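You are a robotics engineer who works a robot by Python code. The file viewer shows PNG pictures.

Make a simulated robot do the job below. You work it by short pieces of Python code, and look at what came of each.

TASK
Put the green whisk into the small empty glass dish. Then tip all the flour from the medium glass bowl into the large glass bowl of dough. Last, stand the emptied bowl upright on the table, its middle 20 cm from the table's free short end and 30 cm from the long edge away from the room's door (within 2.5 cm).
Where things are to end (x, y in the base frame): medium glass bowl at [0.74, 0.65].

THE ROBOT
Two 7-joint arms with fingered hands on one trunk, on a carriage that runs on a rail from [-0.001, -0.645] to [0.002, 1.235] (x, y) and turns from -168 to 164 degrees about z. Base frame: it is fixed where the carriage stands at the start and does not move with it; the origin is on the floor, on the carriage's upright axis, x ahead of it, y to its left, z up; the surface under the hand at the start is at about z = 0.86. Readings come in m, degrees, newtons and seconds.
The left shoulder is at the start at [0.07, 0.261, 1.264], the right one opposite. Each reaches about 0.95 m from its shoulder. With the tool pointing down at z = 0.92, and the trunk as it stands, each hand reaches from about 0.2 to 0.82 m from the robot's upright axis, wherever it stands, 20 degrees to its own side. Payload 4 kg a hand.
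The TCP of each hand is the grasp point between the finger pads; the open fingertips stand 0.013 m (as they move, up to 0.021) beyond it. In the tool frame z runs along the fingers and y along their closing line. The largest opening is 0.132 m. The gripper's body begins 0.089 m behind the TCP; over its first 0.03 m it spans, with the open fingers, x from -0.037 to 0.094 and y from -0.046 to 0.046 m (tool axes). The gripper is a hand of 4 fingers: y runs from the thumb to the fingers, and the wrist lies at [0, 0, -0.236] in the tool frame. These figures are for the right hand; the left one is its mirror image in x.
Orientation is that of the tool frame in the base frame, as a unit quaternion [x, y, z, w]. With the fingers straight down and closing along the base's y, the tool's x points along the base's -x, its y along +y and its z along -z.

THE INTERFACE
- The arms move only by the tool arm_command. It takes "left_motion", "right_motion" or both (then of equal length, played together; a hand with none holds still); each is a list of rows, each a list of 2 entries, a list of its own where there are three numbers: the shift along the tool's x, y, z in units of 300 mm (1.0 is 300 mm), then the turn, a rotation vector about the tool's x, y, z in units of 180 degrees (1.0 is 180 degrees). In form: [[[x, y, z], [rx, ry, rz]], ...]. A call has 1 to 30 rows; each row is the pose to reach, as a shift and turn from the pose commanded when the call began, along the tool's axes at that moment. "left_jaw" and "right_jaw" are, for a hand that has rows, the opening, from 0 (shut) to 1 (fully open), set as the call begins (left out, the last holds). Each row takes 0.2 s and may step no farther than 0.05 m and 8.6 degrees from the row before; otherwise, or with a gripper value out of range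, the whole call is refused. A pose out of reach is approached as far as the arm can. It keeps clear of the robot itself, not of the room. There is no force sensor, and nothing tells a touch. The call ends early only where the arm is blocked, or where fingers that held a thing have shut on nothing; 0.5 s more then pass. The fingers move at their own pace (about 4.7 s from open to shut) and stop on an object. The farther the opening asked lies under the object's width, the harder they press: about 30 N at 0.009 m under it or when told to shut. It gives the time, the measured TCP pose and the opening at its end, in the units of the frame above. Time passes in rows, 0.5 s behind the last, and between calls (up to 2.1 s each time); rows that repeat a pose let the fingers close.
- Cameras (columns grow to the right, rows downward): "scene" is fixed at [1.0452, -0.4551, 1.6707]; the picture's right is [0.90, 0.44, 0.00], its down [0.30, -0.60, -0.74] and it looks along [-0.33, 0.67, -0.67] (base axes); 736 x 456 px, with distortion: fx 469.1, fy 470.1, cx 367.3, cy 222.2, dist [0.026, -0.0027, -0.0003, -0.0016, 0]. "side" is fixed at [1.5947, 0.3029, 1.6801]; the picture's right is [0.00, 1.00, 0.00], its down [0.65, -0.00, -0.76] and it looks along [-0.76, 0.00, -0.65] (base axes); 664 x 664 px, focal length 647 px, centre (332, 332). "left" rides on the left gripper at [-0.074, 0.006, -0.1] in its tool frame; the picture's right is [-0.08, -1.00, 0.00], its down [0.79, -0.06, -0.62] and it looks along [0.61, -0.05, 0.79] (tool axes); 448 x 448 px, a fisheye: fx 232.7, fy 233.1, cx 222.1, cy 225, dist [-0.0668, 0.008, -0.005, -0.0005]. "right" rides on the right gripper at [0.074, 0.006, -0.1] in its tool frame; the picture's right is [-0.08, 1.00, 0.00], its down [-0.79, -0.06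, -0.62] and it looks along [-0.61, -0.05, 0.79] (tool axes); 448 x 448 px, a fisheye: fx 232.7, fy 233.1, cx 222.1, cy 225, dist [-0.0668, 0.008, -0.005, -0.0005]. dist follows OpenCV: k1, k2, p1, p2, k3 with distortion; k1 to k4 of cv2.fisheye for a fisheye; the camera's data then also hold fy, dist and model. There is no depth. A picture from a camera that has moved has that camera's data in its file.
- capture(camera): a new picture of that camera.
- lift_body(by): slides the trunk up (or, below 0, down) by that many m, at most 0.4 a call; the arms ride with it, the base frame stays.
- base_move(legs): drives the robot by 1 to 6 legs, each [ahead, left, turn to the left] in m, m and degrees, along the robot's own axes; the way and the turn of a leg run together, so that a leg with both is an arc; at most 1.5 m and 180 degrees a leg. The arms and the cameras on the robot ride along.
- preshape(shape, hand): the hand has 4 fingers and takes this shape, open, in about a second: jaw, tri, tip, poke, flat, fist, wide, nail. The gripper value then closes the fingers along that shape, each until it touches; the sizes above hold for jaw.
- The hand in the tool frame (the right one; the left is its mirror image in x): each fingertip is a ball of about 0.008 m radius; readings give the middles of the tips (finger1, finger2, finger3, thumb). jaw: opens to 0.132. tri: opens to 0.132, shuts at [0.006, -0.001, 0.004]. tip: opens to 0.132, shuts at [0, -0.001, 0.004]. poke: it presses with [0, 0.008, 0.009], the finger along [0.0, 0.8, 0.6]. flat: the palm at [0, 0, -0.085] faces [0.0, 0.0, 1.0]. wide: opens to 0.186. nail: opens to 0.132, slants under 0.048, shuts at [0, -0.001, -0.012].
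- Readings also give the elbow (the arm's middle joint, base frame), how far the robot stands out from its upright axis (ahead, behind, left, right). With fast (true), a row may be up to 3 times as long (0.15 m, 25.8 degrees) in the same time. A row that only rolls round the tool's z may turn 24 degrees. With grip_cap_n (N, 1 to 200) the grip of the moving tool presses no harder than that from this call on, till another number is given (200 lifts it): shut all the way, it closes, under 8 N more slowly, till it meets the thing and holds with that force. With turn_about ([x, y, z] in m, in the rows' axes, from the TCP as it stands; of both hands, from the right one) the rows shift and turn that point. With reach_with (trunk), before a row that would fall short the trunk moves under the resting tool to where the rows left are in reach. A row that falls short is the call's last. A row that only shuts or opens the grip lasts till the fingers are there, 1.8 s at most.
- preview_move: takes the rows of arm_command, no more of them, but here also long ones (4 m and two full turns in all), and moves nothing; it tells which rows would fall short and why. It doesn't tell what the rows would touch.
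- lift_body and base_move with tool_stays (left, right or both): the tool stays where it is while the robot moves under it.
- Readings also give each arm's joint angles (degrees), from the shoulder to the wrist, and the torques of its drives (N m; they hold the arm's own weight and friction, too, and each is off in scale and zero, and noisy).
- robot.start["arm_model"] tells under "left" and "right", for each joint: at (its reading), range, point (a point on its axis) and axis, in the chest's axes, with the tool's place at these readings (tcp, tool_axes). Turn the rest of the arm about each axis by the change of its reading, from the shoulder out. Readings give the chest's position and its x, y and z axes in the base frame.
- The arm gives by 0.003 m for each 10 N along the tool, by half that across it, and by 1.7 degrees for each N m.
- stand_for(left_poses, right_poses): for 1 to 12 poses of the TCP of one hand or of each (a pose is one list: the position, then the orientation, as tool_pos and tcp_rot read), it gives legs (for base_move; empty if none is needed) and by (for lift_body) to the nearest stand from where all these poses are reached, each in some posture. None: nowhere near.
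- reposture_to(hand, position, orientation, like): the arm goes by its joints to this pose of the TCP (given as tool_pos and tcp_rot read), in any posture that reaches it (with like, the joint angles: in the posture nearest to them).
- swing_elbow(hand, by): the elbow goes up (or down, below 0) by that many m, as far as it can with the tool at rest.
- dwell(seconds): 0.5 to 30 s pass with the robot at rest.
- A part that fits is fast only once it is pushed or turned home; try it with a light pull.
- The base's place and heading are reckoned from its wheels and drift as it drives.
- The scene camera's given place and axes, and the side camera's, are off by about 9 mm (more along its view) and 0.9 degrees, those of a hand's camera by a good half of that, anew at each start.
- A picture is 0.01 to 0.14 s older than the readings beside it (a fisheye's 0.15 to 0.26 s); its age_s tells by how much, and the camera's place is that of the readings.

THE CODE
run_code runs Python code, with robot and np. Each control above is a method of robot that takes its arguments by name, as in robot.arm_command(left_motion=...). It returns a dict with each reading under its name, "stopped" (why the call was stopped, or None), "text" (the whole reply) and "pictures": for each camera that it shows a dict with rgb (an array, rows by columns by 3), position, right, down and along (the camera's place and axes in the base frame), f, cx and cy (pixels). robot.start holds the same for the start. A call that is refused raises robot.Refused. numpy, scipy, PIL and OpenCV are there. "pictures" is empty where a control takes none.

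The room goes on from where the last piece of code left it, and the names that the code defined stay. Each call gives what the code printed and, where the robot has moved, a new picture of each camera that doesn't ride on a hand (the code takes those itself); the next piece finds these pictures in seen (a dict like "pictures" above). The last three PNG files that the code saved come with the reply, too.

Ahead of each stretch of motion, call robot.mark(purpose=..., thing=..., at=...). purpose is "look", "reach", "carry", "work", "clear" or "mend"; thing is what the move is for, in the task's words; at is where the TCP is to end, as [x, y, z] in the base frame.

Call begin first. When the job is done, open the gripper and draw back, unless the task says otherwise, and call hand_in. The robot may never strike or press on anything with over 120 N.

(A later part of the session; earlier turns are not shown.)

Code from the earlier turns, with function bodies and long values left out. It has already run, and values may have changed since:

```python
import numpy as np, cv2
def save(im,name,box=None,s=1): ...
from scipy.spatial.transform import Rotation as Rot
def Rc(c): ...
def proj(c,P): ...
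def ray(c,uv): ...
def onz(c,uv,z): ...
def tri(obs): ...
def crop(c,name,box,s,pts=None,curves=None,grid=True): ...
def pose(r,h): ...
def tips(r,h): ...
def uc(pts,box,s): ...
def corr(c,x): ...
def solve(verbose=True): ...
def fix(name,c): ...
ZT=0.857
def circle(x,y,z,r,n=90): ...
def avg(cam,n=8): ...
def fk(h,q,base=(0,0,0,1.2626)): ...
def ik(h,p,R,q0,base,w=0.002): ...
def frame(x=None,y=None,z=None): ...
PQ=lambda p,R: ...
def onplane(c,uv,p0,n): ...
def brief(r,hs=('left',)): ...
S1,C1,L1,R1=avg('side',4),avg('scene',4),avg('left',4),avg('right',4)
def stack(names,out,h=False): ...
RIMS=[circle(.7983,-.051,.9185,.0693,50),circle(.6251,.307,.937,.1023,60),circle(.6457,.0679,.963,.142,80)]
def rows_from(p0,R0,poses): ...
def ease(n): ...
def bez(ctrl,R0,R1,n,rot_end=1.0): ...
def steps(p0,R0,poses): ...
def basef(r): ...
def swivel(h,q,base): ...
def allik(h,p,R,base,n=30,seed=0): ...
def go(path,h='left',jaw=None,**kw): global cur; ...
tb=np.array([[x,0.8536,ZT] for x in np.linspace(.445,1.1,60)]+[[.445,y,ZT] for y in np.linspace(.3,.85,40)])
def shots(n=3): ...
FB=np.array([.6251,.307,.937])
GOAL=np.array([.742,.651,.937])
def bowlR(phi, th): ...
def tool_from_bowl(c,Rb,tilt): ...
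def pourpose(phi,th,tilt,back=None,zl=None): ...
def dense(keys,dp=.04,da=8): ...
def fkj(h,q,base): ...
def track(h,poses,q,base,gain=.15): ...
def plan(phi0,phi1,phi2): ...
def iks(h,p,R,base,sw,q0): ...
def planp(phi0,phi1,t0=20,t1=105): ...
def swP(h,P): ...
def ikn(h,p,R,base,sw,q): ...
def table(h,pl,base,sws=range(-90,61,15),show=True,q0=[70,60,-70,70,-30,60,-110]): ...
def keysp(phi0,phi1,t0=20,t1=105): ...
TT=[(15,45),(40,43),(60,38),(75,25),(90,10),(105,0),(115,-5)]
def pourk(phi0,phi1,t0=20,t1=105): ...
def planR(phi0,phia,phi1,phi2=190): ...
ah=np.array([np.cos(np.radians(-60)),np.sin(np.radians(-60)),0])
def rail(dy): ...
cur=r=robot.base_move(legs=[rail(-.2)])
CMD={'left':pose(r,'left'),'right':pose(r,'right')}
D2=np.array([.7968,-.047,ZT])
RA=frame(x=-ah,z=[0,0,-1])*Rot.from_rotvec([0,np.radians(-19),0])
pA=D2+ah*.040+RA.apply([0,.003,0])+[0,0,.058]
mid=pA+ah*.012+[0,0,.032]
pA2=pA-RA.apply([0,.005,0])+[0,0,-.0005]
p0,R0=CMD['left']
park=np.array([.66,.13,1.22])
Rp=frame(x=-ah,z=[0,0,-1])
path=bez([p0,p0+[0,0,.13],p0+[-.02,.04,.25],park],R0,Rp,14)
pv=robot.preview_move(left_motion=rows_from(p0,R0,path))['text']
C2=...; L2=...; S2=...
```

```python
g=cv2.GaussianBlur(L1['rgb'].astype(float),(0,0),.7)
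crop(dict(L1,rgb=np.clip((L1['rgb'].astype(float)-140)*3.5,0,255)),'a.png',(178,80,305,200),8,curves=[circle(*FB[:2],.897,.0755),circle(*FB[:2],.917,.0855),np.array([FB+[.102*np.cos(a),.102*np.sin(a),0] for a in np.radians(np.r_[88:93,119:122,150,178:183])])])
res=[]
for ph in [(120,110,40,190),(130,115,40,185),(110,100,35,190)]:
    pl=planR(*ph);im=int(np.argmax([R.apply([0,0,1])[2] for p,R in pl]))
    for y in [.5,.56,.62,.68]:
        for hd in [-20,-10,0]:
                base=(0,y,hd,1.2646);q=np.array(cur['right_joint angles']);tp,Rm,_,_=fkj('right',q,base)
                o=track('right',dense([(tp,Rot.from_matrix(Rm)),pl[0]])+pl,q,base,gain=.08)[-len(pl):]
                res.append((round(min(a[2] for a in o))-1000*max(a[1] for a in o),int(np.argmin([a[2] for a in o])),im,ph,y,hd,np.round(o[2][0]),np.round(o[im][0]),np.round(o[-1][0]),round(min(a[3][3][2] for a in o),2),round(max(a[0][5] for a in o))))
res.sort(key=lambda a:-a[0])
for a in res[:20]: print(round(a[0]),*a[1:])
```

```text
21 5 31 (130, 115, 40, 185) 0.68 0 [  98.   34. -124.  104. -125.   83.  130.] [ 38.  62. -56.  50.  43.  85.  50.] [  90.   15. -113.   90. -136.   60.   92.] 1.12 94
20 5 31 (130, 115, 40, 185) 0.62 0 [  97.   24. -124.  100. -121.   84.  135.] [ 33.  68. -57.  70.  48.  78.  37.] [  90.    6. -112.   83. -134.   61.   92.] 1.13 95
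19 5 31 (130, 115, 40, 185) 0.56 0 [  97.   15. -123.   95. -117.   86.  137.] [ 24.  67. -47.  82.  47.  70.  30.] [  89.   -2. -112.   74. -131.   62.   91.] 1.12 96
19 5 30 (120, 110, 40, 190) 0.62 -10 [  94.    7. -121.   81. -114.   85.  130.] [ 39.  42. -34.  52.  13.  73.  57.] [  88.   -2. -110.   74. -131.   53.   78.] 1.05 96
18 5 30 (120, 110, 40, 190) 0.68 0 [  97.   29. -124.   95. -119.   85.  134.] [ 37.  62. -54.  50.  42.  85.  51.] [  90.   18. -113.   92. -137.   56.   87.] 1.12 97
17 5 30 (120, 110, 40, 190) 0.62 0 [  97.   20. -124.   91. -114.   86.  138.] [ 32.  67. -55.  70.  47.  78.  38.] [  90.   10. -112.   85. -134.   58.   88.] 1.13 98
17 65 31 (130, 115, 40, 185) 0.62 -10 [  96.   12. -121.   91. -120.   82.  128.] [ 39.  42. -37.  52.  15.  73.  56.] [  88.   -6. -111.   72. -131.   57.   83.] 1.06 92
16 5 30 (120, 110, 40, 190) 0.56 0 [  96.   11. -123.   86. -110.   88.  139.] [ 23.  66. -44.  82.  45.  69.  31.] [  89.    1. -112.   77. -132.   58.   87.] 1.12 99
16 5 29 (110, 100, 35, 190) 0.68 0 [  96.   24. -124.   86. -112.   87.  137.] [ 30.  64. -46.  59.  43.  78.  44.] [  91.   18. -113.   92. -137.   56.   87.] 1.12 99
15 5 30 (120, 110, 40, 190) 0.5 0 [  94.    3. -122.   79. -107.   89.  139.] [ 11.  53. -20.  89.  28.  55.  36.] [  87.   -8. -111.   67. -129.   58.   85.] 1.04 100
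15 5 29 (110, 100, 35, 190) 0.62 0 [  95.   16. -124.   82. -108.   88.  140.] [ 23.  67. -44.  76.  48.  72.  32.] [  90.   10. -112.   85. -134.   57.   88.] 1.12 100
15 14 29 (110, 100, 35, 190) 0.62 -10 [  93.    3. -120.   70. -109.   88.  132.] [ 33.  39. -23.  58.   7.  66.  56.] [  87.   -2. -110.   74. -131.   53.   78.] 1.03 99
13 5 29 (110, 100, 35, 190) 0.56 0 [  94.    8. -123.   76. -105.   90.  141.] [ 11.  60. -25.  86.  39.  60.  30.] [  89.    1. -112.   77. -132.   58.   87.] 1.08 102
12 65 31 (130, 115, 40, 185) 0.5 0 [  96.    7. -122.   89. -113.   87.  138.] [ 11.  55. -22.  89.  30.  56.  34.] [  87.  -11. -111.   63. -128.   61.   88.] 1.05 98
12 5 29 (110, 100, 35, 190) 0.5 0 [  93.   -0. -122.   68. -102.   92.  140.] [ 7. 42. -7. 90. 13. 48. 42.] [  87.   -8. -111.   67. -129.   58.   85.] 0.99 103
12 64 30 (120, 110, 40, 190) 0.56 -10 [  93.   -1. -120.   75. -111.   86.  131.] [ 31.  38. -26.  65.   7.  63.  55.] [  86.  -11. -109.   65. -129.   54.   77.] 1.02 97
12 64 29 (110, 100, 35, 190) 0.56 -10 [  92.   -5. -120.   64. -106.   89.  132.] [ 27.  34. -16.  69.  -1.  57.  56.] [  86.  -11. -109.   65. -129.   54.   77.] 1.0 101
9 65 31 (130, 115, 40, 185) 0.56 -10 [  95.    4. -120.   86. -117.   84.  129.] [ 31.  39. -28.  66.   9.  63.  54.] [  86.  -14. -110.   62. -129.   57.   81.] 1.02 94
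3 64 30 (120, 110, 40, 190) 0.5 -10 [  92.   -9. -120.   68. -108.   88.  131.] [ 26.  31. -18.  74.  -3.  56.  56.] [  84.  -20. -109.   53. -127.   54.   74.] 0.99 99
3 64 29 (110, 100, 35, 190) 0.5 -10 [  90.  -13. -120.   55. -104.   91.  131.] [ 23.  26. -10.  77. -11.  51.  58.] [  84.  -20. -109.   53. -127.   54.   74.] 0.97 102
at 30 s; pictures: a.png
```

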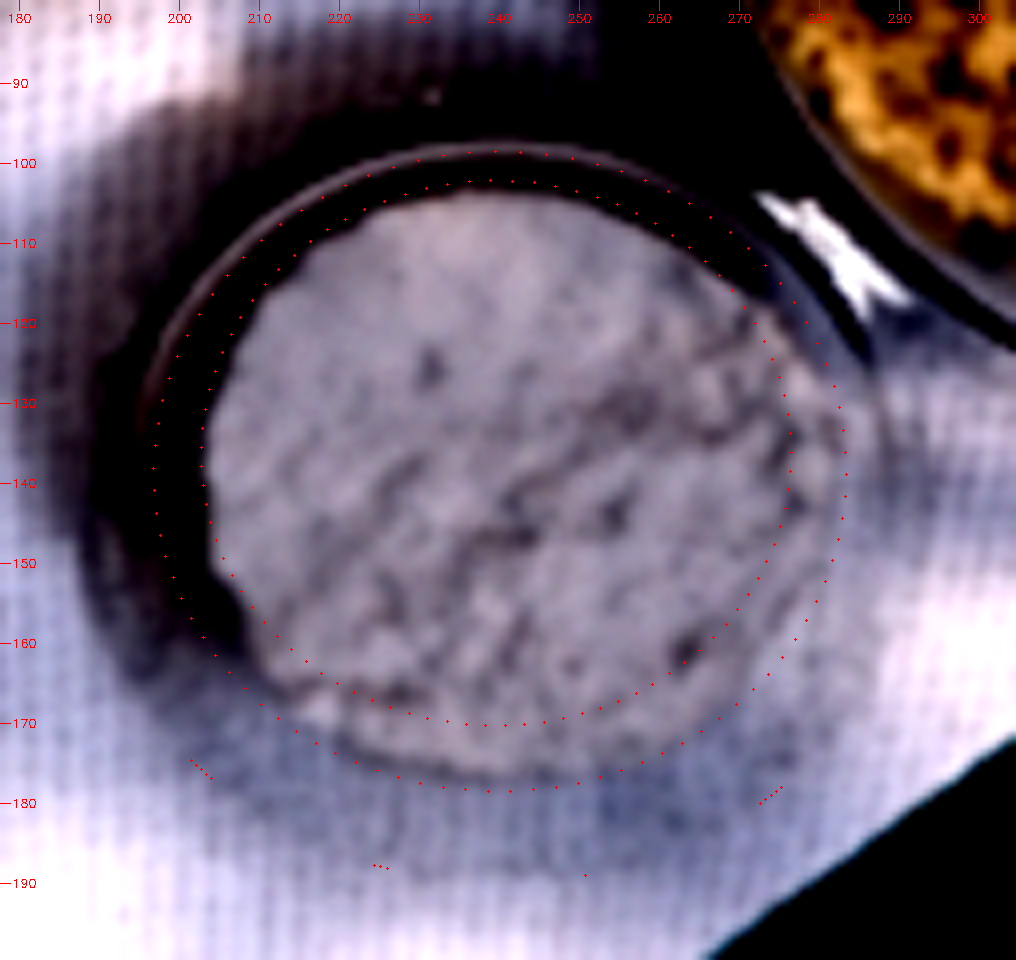

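```python
PH0=103
gb,Rgb=tool_from_bowl(FB,bowlR(PH0,0),40)
robot.mark(purpose='reach',thing='medium glass bowl',at=list(map(float,gb)))
cur=r=robot.base_move(legs=[rail(.475),[0,0,44]]);brief(r,('left','right'))
CMD={'left':pose(r,'left'),'right':pose(r,'right')}
def shotsR(n=3): return avg('right',n),avg('side',n),avg('scene',n)
R2,S2,C2=shotsR();e=CMD['right'][0]
crop(R2,'a.png',(0,0,448,300),3,curves=RIMS+[tb])
u,v=proj(S2,e)[0].astype(int);crop(S2,'c1.png',(u-70,v-30,min(664,u+70),v+30),7,pts=proj(S2,tips(cur,'right')))
u,v=proj(C2,e)[0].astype(int);crop(C2,'c2.png',(u-70,max(0,v-30),u+70,v+30),7,pts=proj(C2,tips(cur,'right')))
stack(['c1.png','c2.png'],'c.png');crop(R2,'a.png',(0,0,448,300),3,curves=RIMS+[tb]);crop(S2,'b.png',(60,240,400,430),3,curves=RIMS)
```

```text
t 34.8 stopped None base [0.0031, 0.6277, -3.4] chest [0.0023, 0.6256, 1.2656]
left [0.4903, 1.069, 1.2213] [0.14, 0.99, 0.001, 0.0] w 0.0264 
 q [109.7, 73.7, -83.3, 92.9, -82.8, 115.2, -81.6] 
 tq [14.02, -6.04, 8.66, -1.35, 0.71, 0.06, -0.01] 
 tips [[-0.0231, 0.1016, -0.0113], [0.0004, 0.0215, 0.0051], [0.0223, 0.1019, -0.0122], [0.0002, -0.0235, 0.0036]] elbow [0.2342, 1.2224, 1.3112]
right [0.5807, 0.5924, 1.2752] [0.029, 1.0, -0.001, 0.0] w 0.1319 
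 q [111.2, 5.8, -84.3, 55.1, -76.6, 108.1, 142.6] 
 tq [21.94, 0.43, 6.08, -5.61, 0.86, 0.05, 0.15] 
 tips [[0.0229, 0.0742, 0.005], [-0.0006, 0.0737, 0.0048], [-0.0223, 0.0738, 0.0054], [-0.0008, -0.0751, 0.0034]] elbow [0.4038, 0.3359, 1.4022]
at 35 s; pictures: scene, side, c.png, a.png, b.png
```

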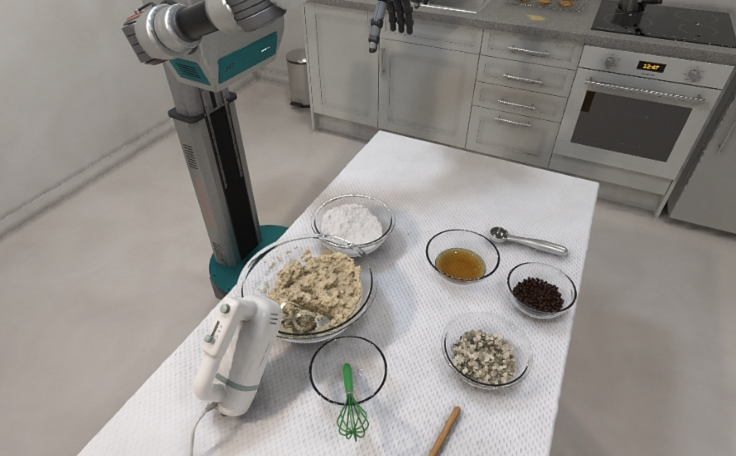

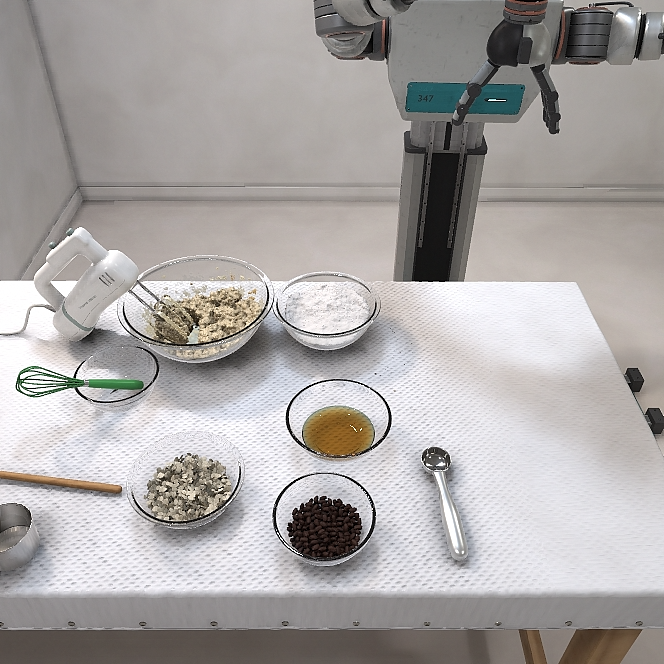

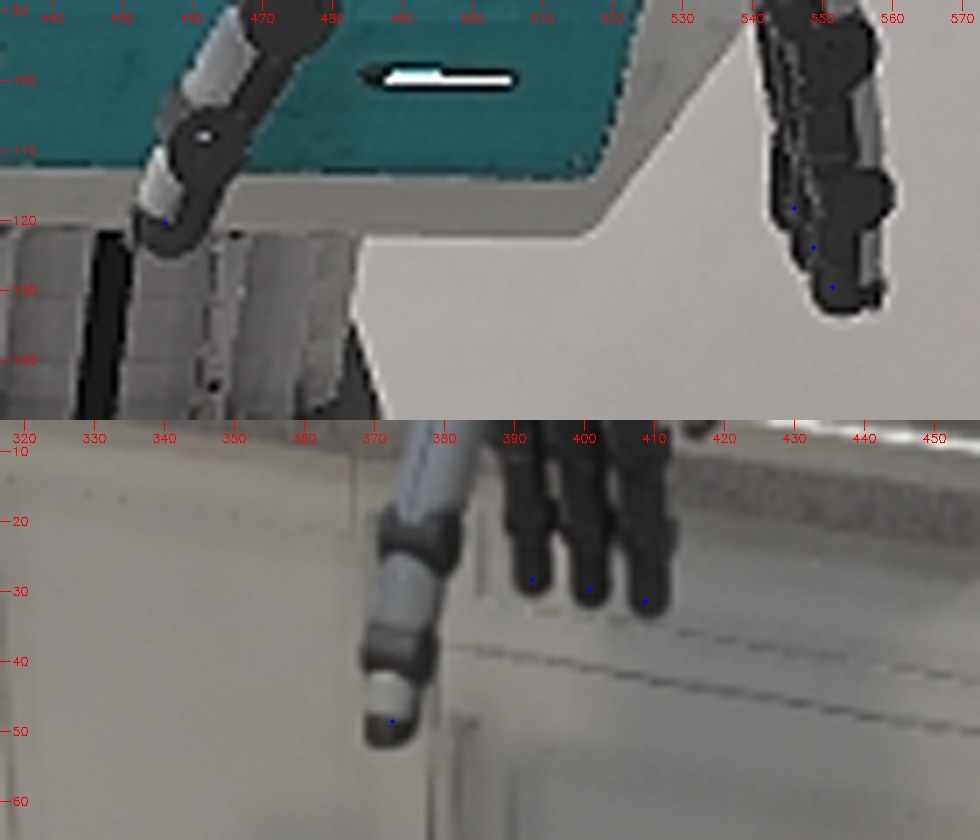

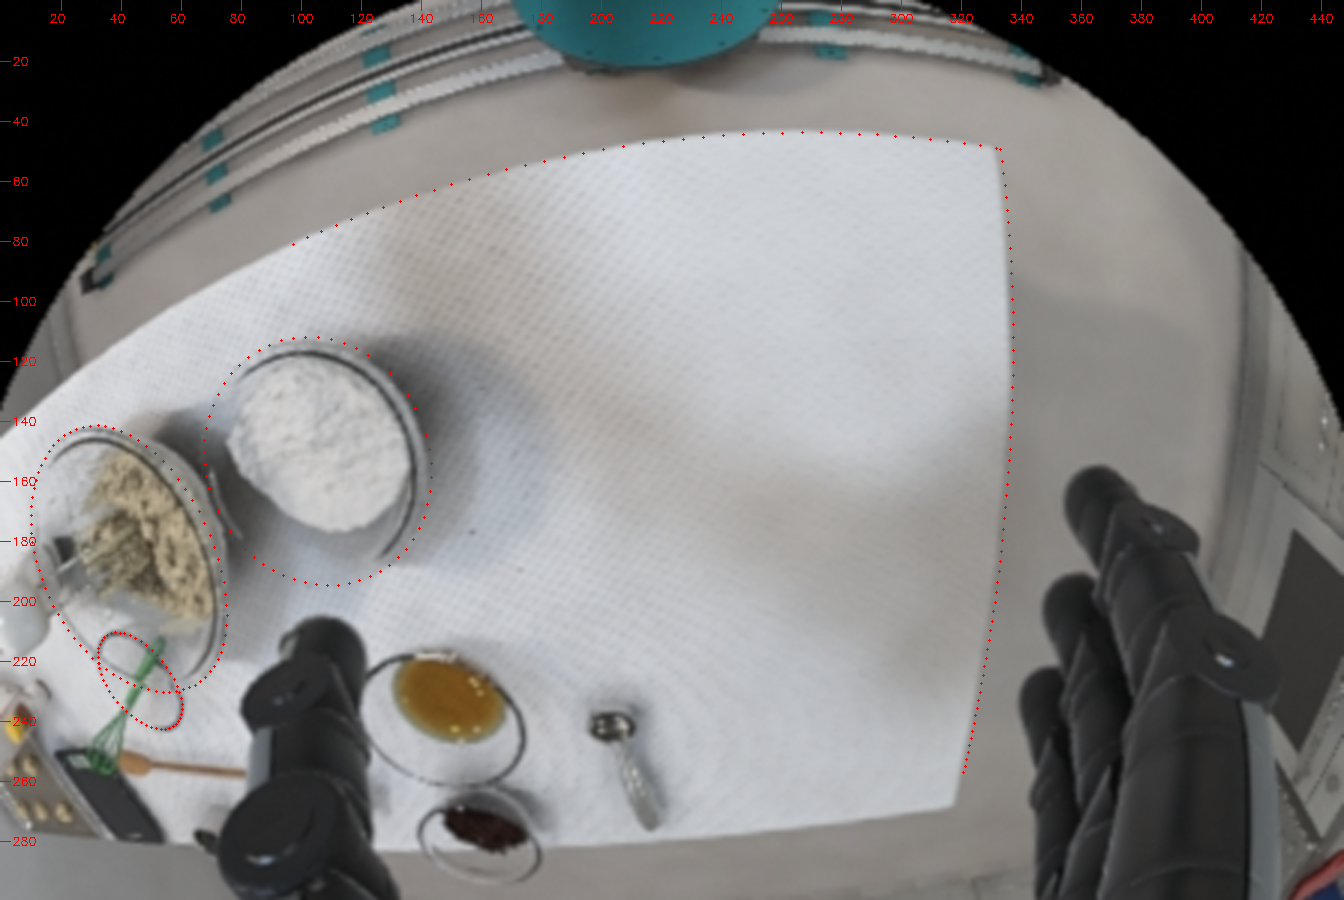

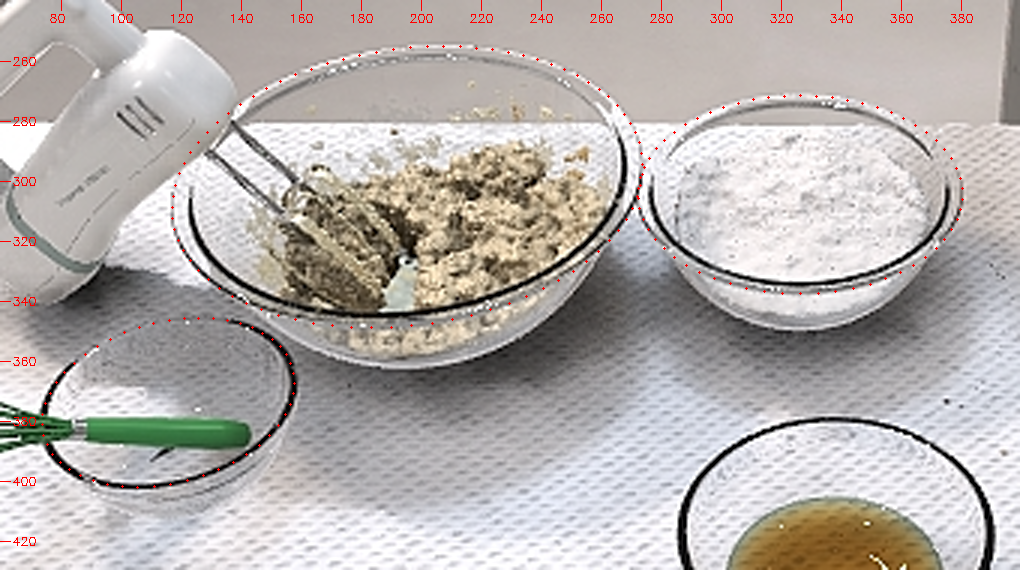

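```python
p0,R0=CMD['right']
def fullkeys(phi0,phia,phi1,phi2=180,tt=TT+[(125,-7)],t1=100):
    k=[tool_from_bowl(FB+[0,.03,.07],bowlR(phi0,0),40),tool_from_bowl(FB,bowlR(phi0,0),40),tool_from_bowl(FB+[0,.02,.125],bowlR(phi0,0),50)]
    pk=[pourpose(np.interp(th,[15,t1],[phia,phi1]),th,ti) for th,ti in tt]
    return k+pk+pk[-2::-1]+[tool_from_bowl(GOAL+[0,0,.1],bowlR(phi2,0),42),tool_from_bowl(GOAL,bowlR(phi2,0),42)]
for a in [(103,103,35,180),(103,103,45,150),(103,110,55,130),(103,90,30,170)]:
    k=fullkeys(*a);print(a,len(k),robot.preview_move(right_motion=rows_from(p0,R0,k))['text'].split('\n')[0])
```

```text
(103, 103, 35, 180) 20 every row is in reach
(103, 103, 45, 150) 20 every row is in reach
(103, 110, 55, 130) 20 right hand would fall short: row 19, 20 (row 19: joint 2 at its end (1 is at the shoulder); short by 0.045 m and 2.0 degrees; no clear posture reaches the last pose from here; it does with the tool turned by [26.0, 2.0, 14.0] degrees about the base axes; with reach_with the robot looks for a place from which the rows are in reach)
(103, 90, 30, 170) 20 every row is in reach
at 35 s; pictures: scene, side
```

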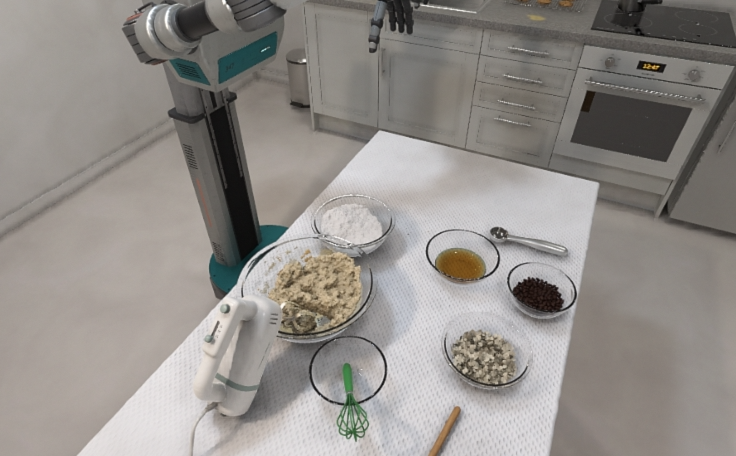

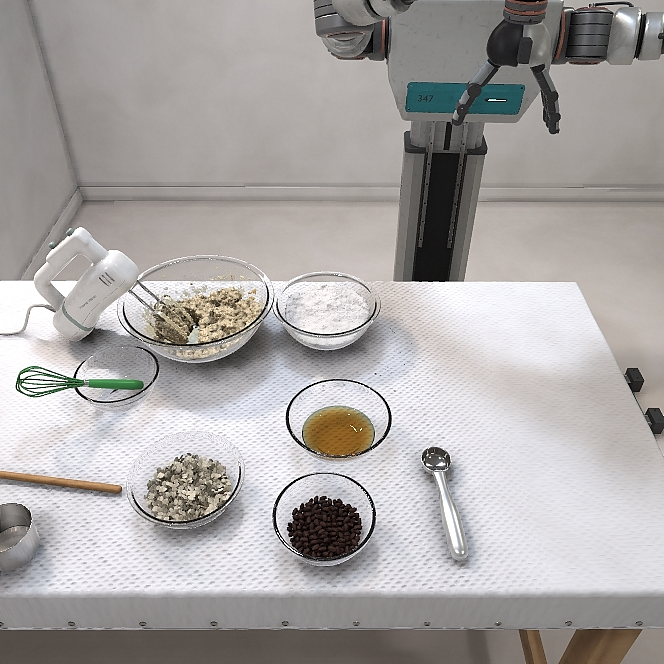

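```python
eo=np.array([np.cos(np.radians(PH0)),np.sin(np.radians(PH0)),0])
ad=eo*np.sin(np.radians(28))+np.array([0,0,np.cos(np.radians(28))])
preb=gb+ad*.06
robot.mark(purpose='reach',thing='medium glass bowl',at=list(map(float,gb)))
path=bez([p0,p0+[0,-.03,-.1],preb+ad*.1,preb],R0,Rgb,16)
r=go(path,h='right',jaw=.042/.132)
R2,S2,C2=shotsR(4)
crop(R2,'a.png',(0,60,400,400),3,curves=RIMS+[circle(*FB,.093,70)],pts=proj(R2,tips(cur,'right')))
crop(S2,'b.png',(265,230,440,360),7,pts=proj(S2,tips(cur,'right')),curves=RIMS[1:2])
crop(C2,'c.png',(295,140,415,265),8,pts=proj(C2,tips(cur,'right')),curves=RIMS[1:2])
```

```text
steps (np.float64(0.0324), np.float64(3.61)) err mm [-0.3  0.7 -0.1] deg [0.3 0.1 0.2]
t 38.3 stopped None base [0.0031, 0.6278, -3.4] chest [0.0018, 0.6267, 1.2641]
right [0.599, 0.4193, 0.9623] [-0.108, 0.934, -0.337, 0.039] w 0.042 
 q [97.7, 8.9, -119.2, 74.0, -101.6, 94.7, 138.0] 
 tq [22.97, -0.4, 5.79, -6.02, 0.41, 0.46, 0.14] 
 tips [[0.0234, 0.0285, 0.0052], [-0.0001, 0.0278, 0.0045], [-0.0234, 0.0273, 0.005], [-0.0002, -0.0297, 0.0037]] elbow [0.4213, 0.3088, 1.2983]
["right joints allow a turn about the tool's z of: [30.0, -310.0]"]
at 38 s; pictures: scene, side, a.png, b.png, c.png
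```

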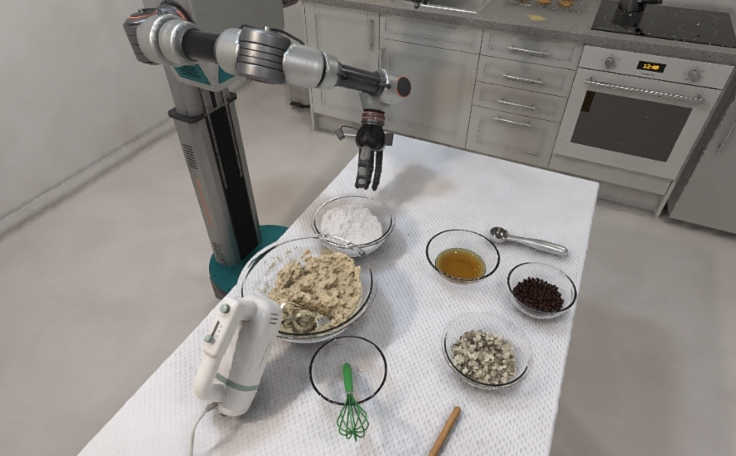

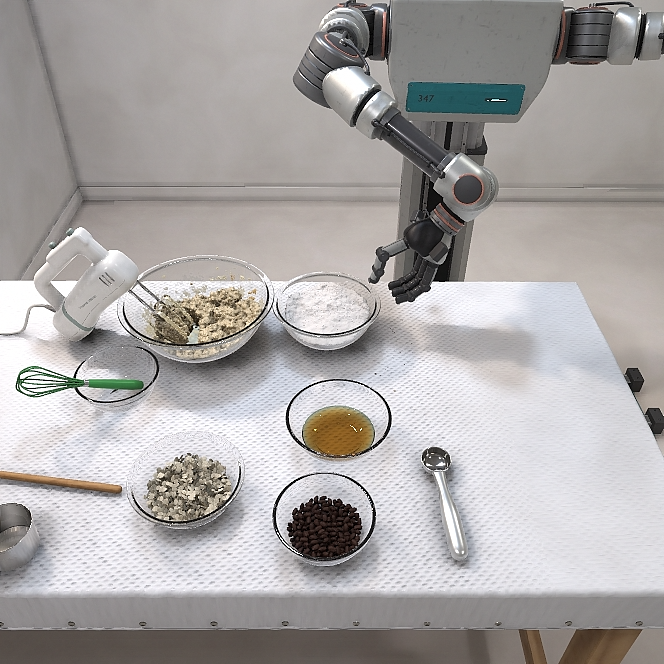

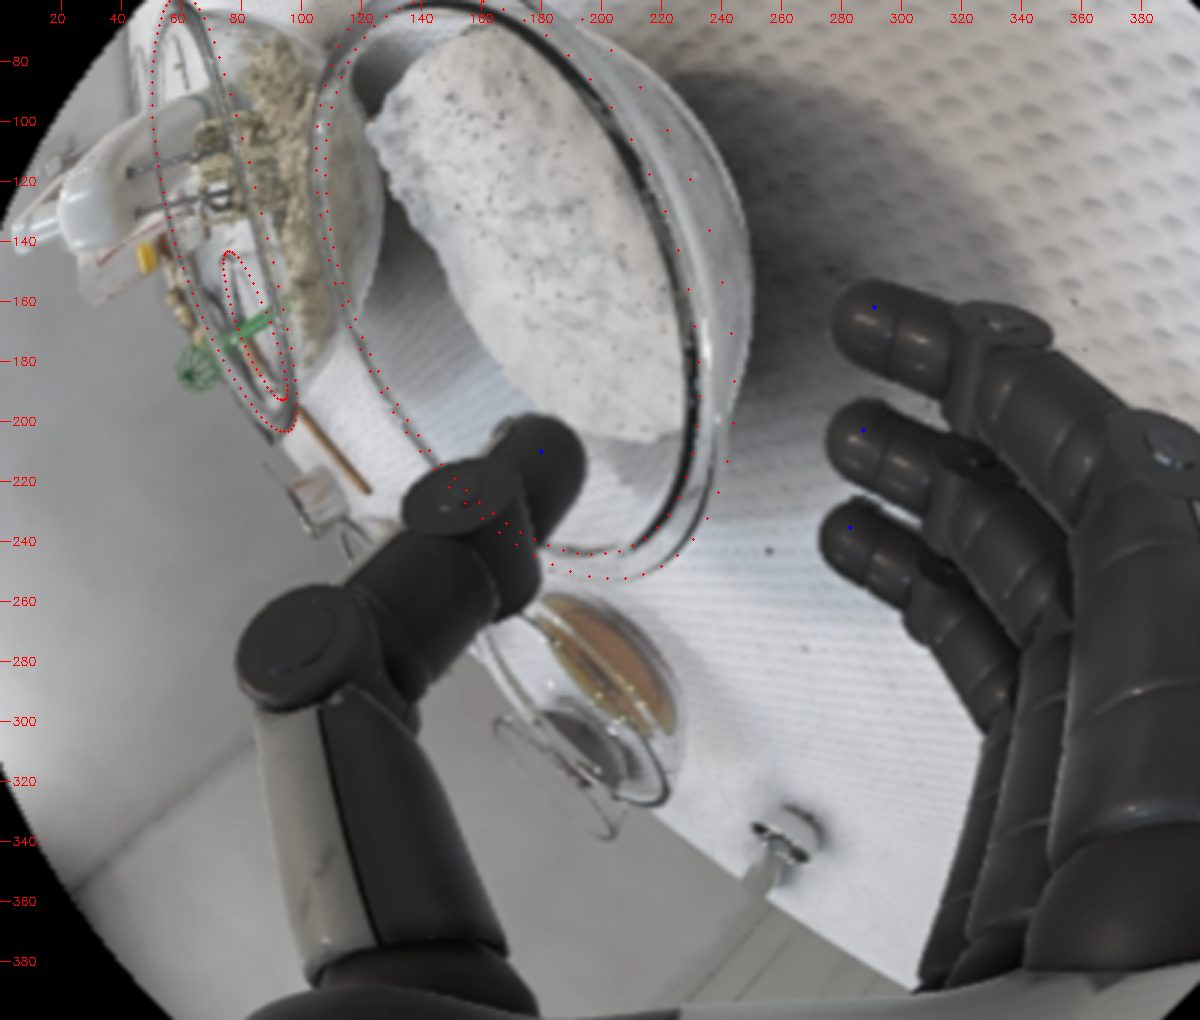

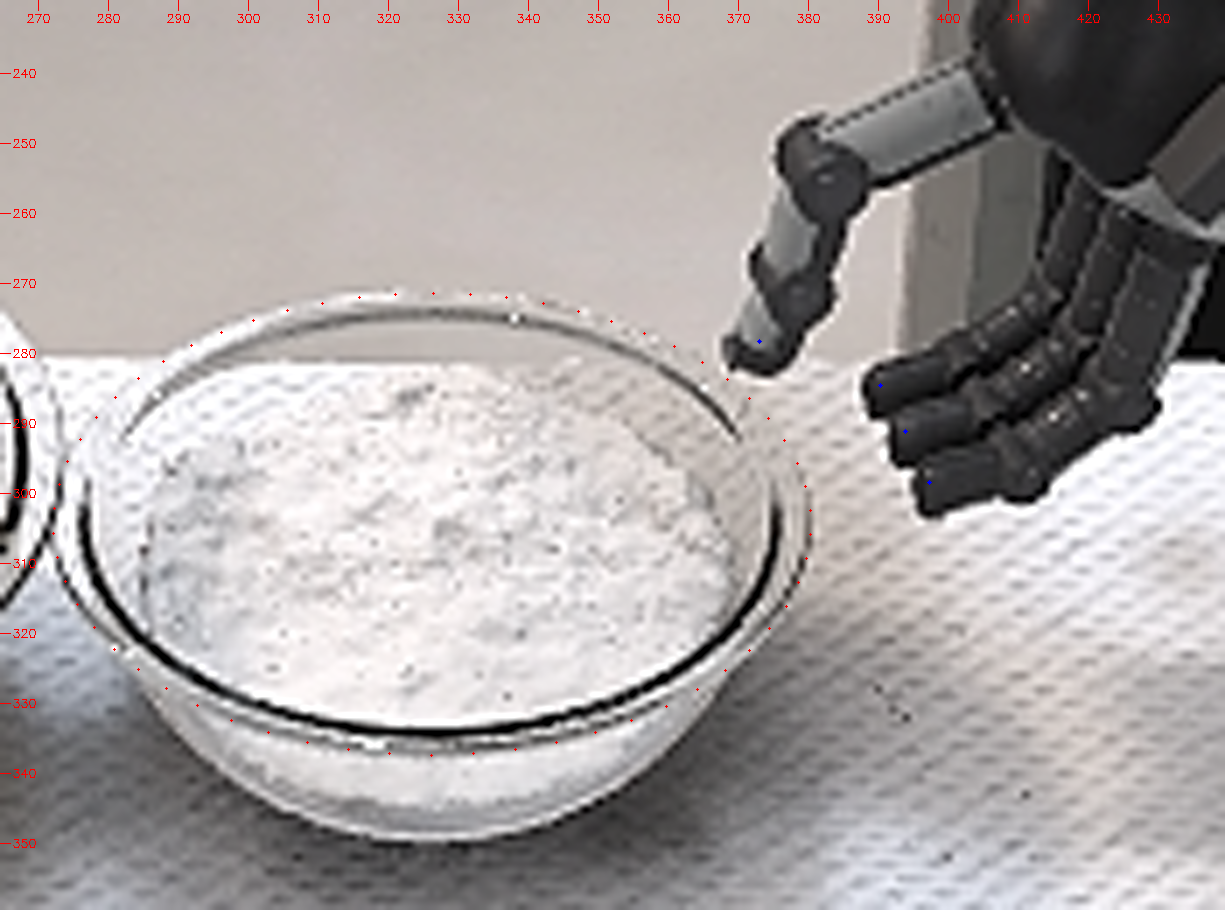

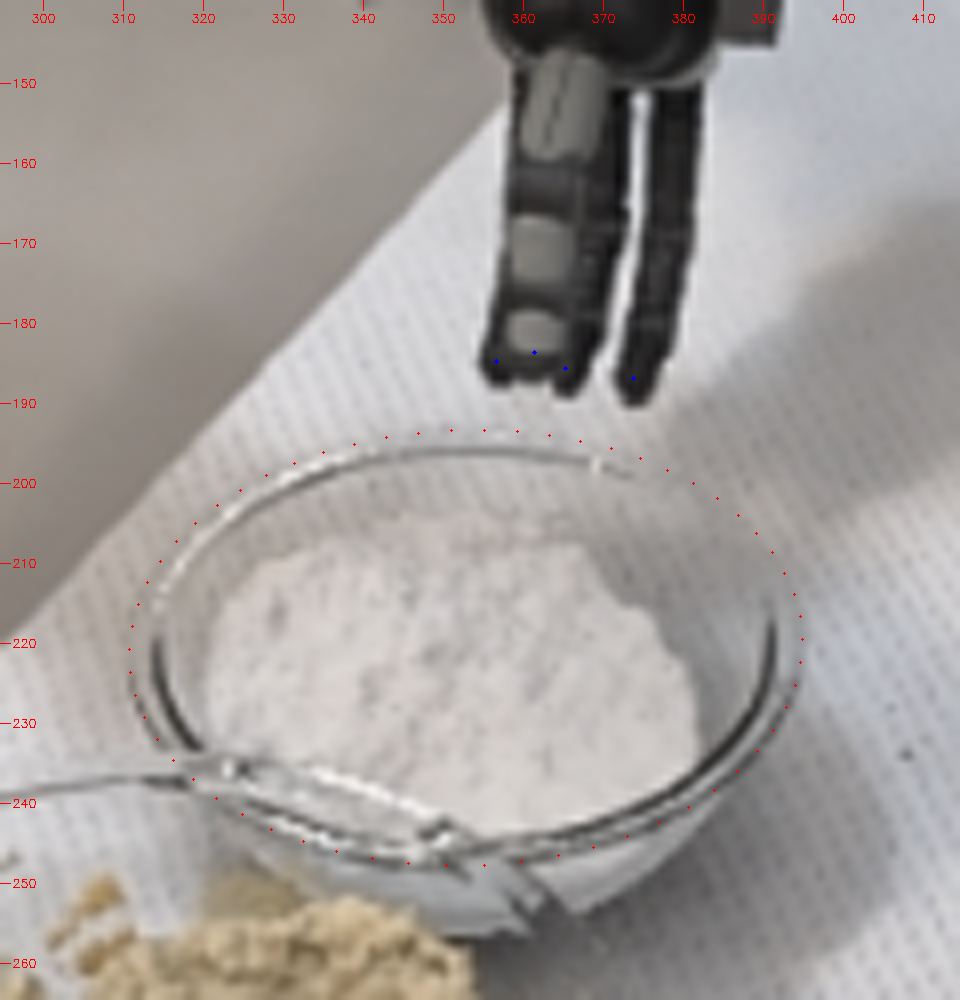

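```python
gb2=gb+Rgb.apply([0,-.001,0])
p0,R0=CMD['right']
r=go(bez([p0,gb2],R0,Rgb,6),h='right',jaw=.028/.132)
R2,S2,C2=shotsR(4)
def look3(bx=None):
    crop(R2,'a.png',(0,0,400,380),3,curves=RIMS[1:2],pts=proj(R2,tips(cur,'right')))
    crop(S2,'b.png',(265,230,440,360),7,pts=proj(S2,tips(cur,'right')),curves=RIMS[1:2])
look3()
```

```text
steps (np.float64(0.0131), np.float64(0.0)) err mm [-1.   1.8  1.1] deg [0.3 0.1 0.2]
t 40.0 stopped None base [0.0031, 0.6278, -3.4] chest [0.0017, 0.6266, 1.2641]
right [0.6048, 0.3922, 0.9112] [-0.108, 0.934, -0.337, 0.039] w 0.0278 
 q [93.2, 10.6, -121.5, 71.6, -105.1, 90.2, 137.5] 
 tq [23.35, -0.6, 5.24, -5.85, 0.36, 0.46, 0.18] 
 tips [[0.0222, 0.022, 0.0047], [-0.0006, 0.0219, 0.0048], [-0.0225, 0.0226, 0.0051], [-0.0003, -0.0236, 0.0042]] elbow [0.4245, 0.2983, 1.2699]
["right joints allow a turn about the tool's z of: [30.0, -310.0]"]
at 40 s; pictures: scene, side, a.png, b.png
```

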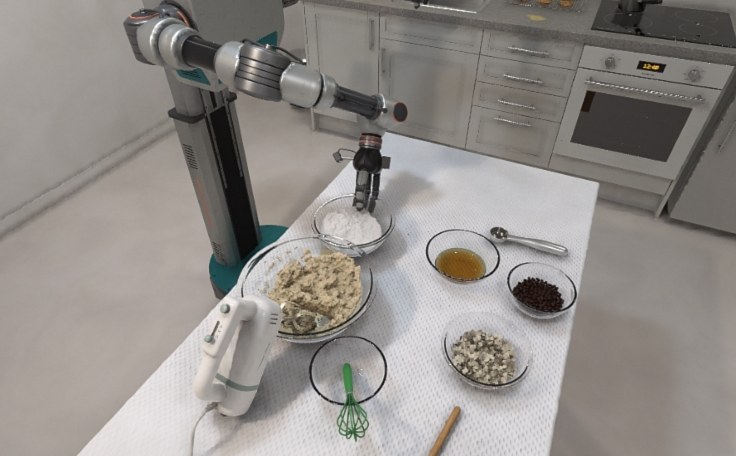

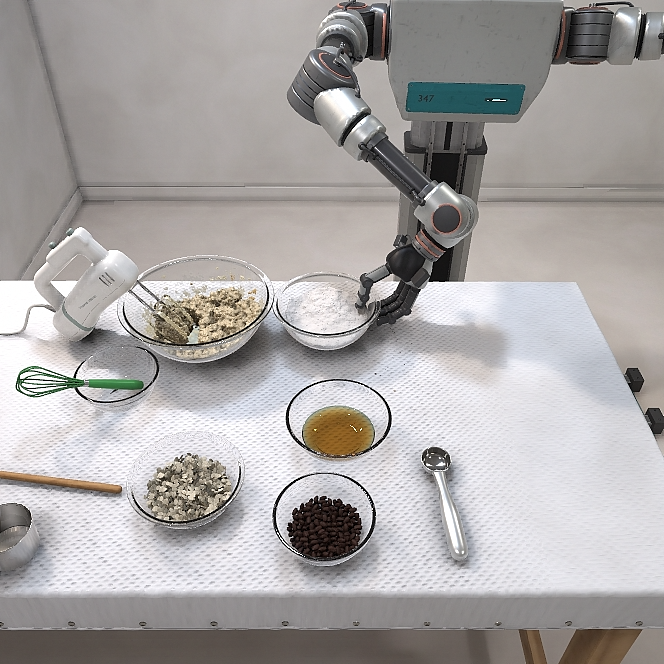

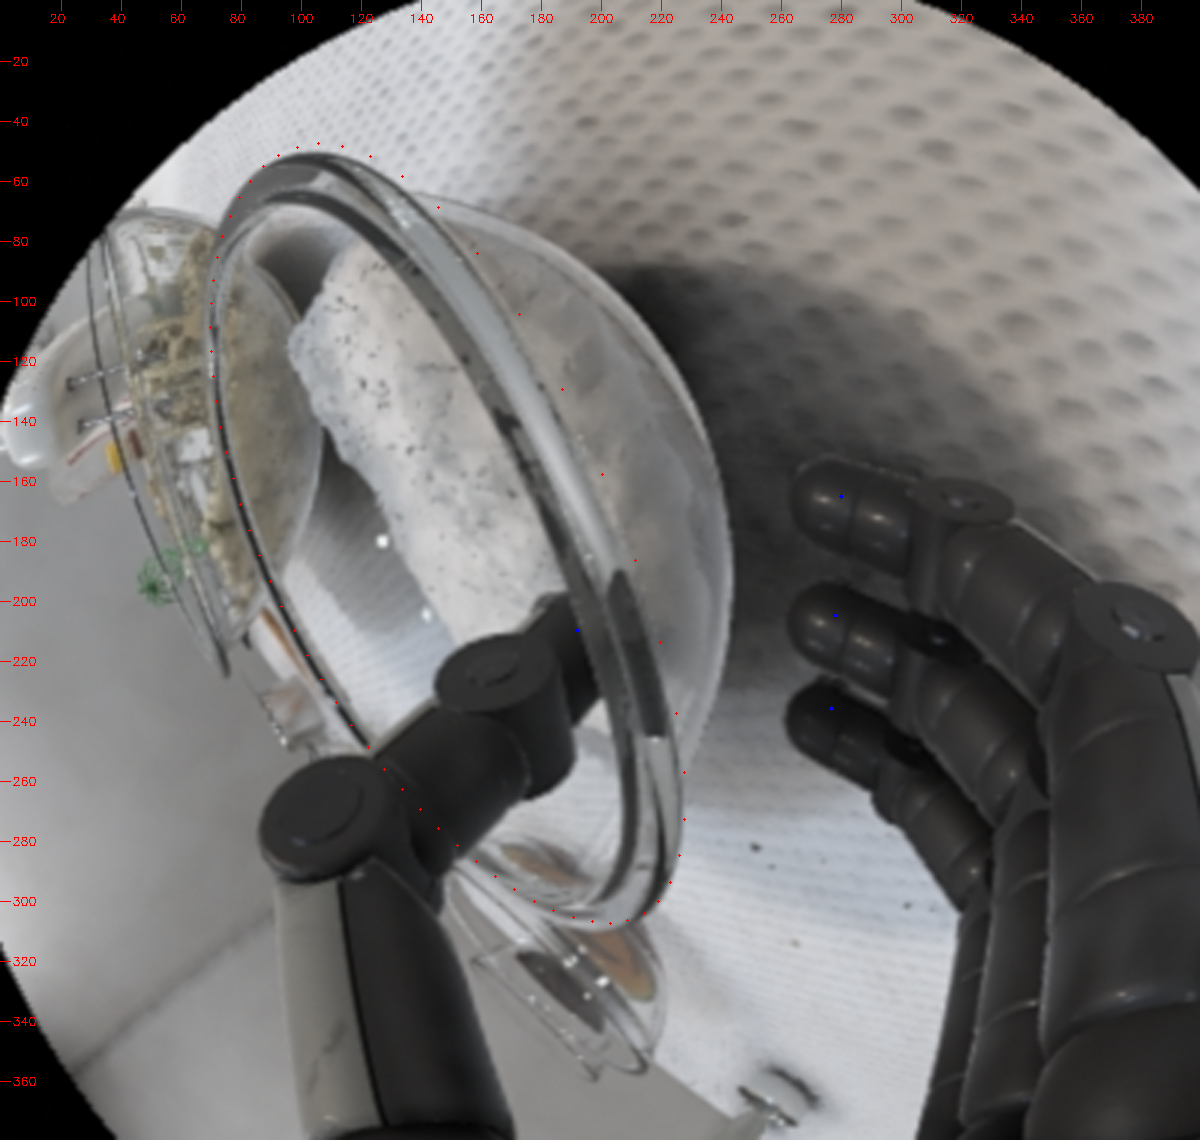

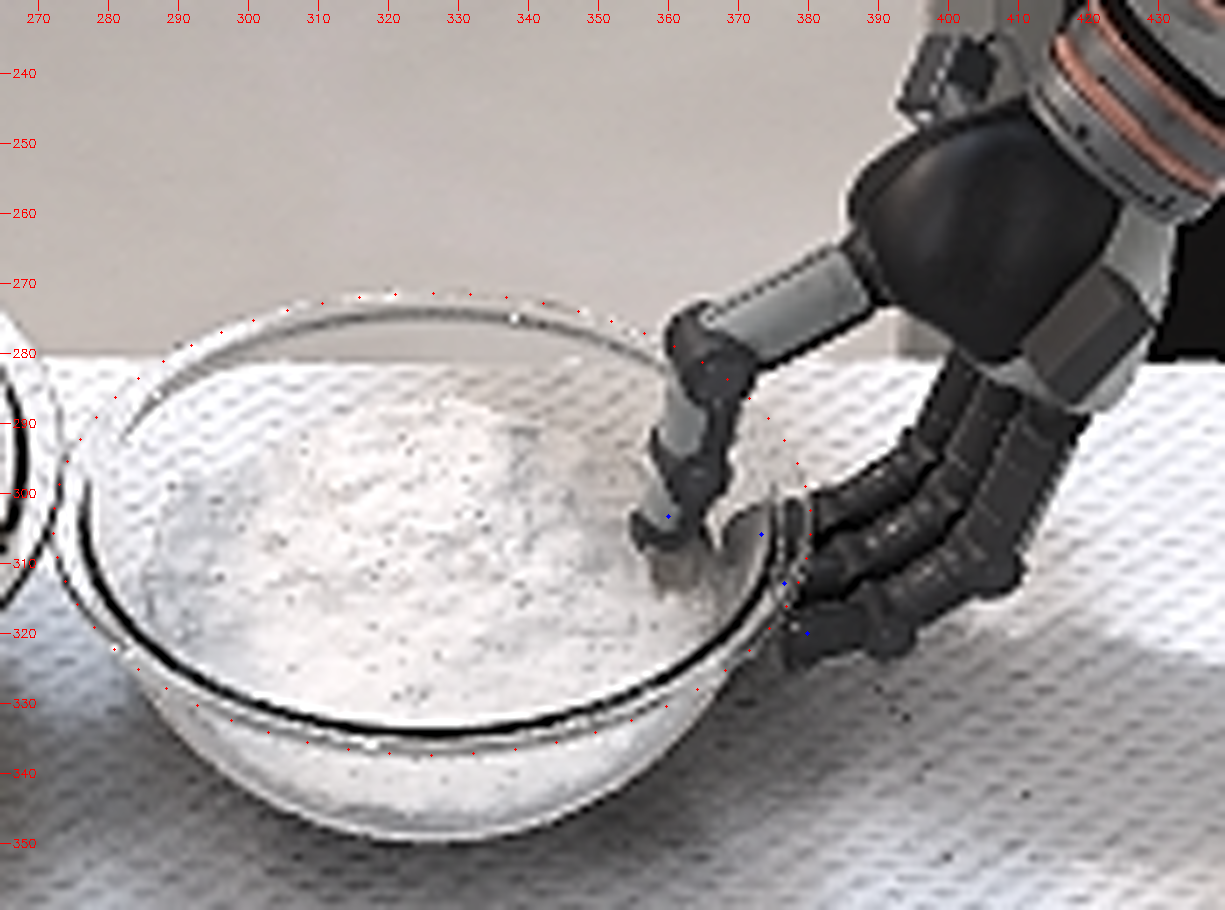

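```python
tq0=np.array(cur['right_joint torques']);q_0=np.array(cur['right_joint angles'])
r=go([(gb2,Rgb)],h='right',jaw=0)
R2,S2,C2=shotsR(4);look3()
```

```text
steps (np.float64(0.0), np.float64(0.0)) err mm [-1.   1.6  0.9] deg [0.5 0.  0.1]
t 42.0 stopped None base [0.0031, 0.6278, -3.4] chest [0.0018, 0.6265, 1.264]
right [0.6048, 0.392, 0.911] [-0.107, 0.935, -0.336, 0.039] w 0.0 
 q [93.2, 10.7, -121.4, 71.7, -105.1, 90.1, 137.6] 
 tq [23.88, -0.71, 5.65, -5.95, 0.3, 0.69, 0.09] 
 tips [[0.0227, 0.0026, 0.0052], [0.0006, 0.0061, 0.005], [-0.023, 0.003, 0.0049], [-0.0001, -0.0113, 0.0024]] elbow [0.4264, 0.2937, 1.268]
["right joints allow a turn about the tool's z of: [30.0, -310.0]"]
at 42 s; pictures: scene, side, a.png, b.png
```

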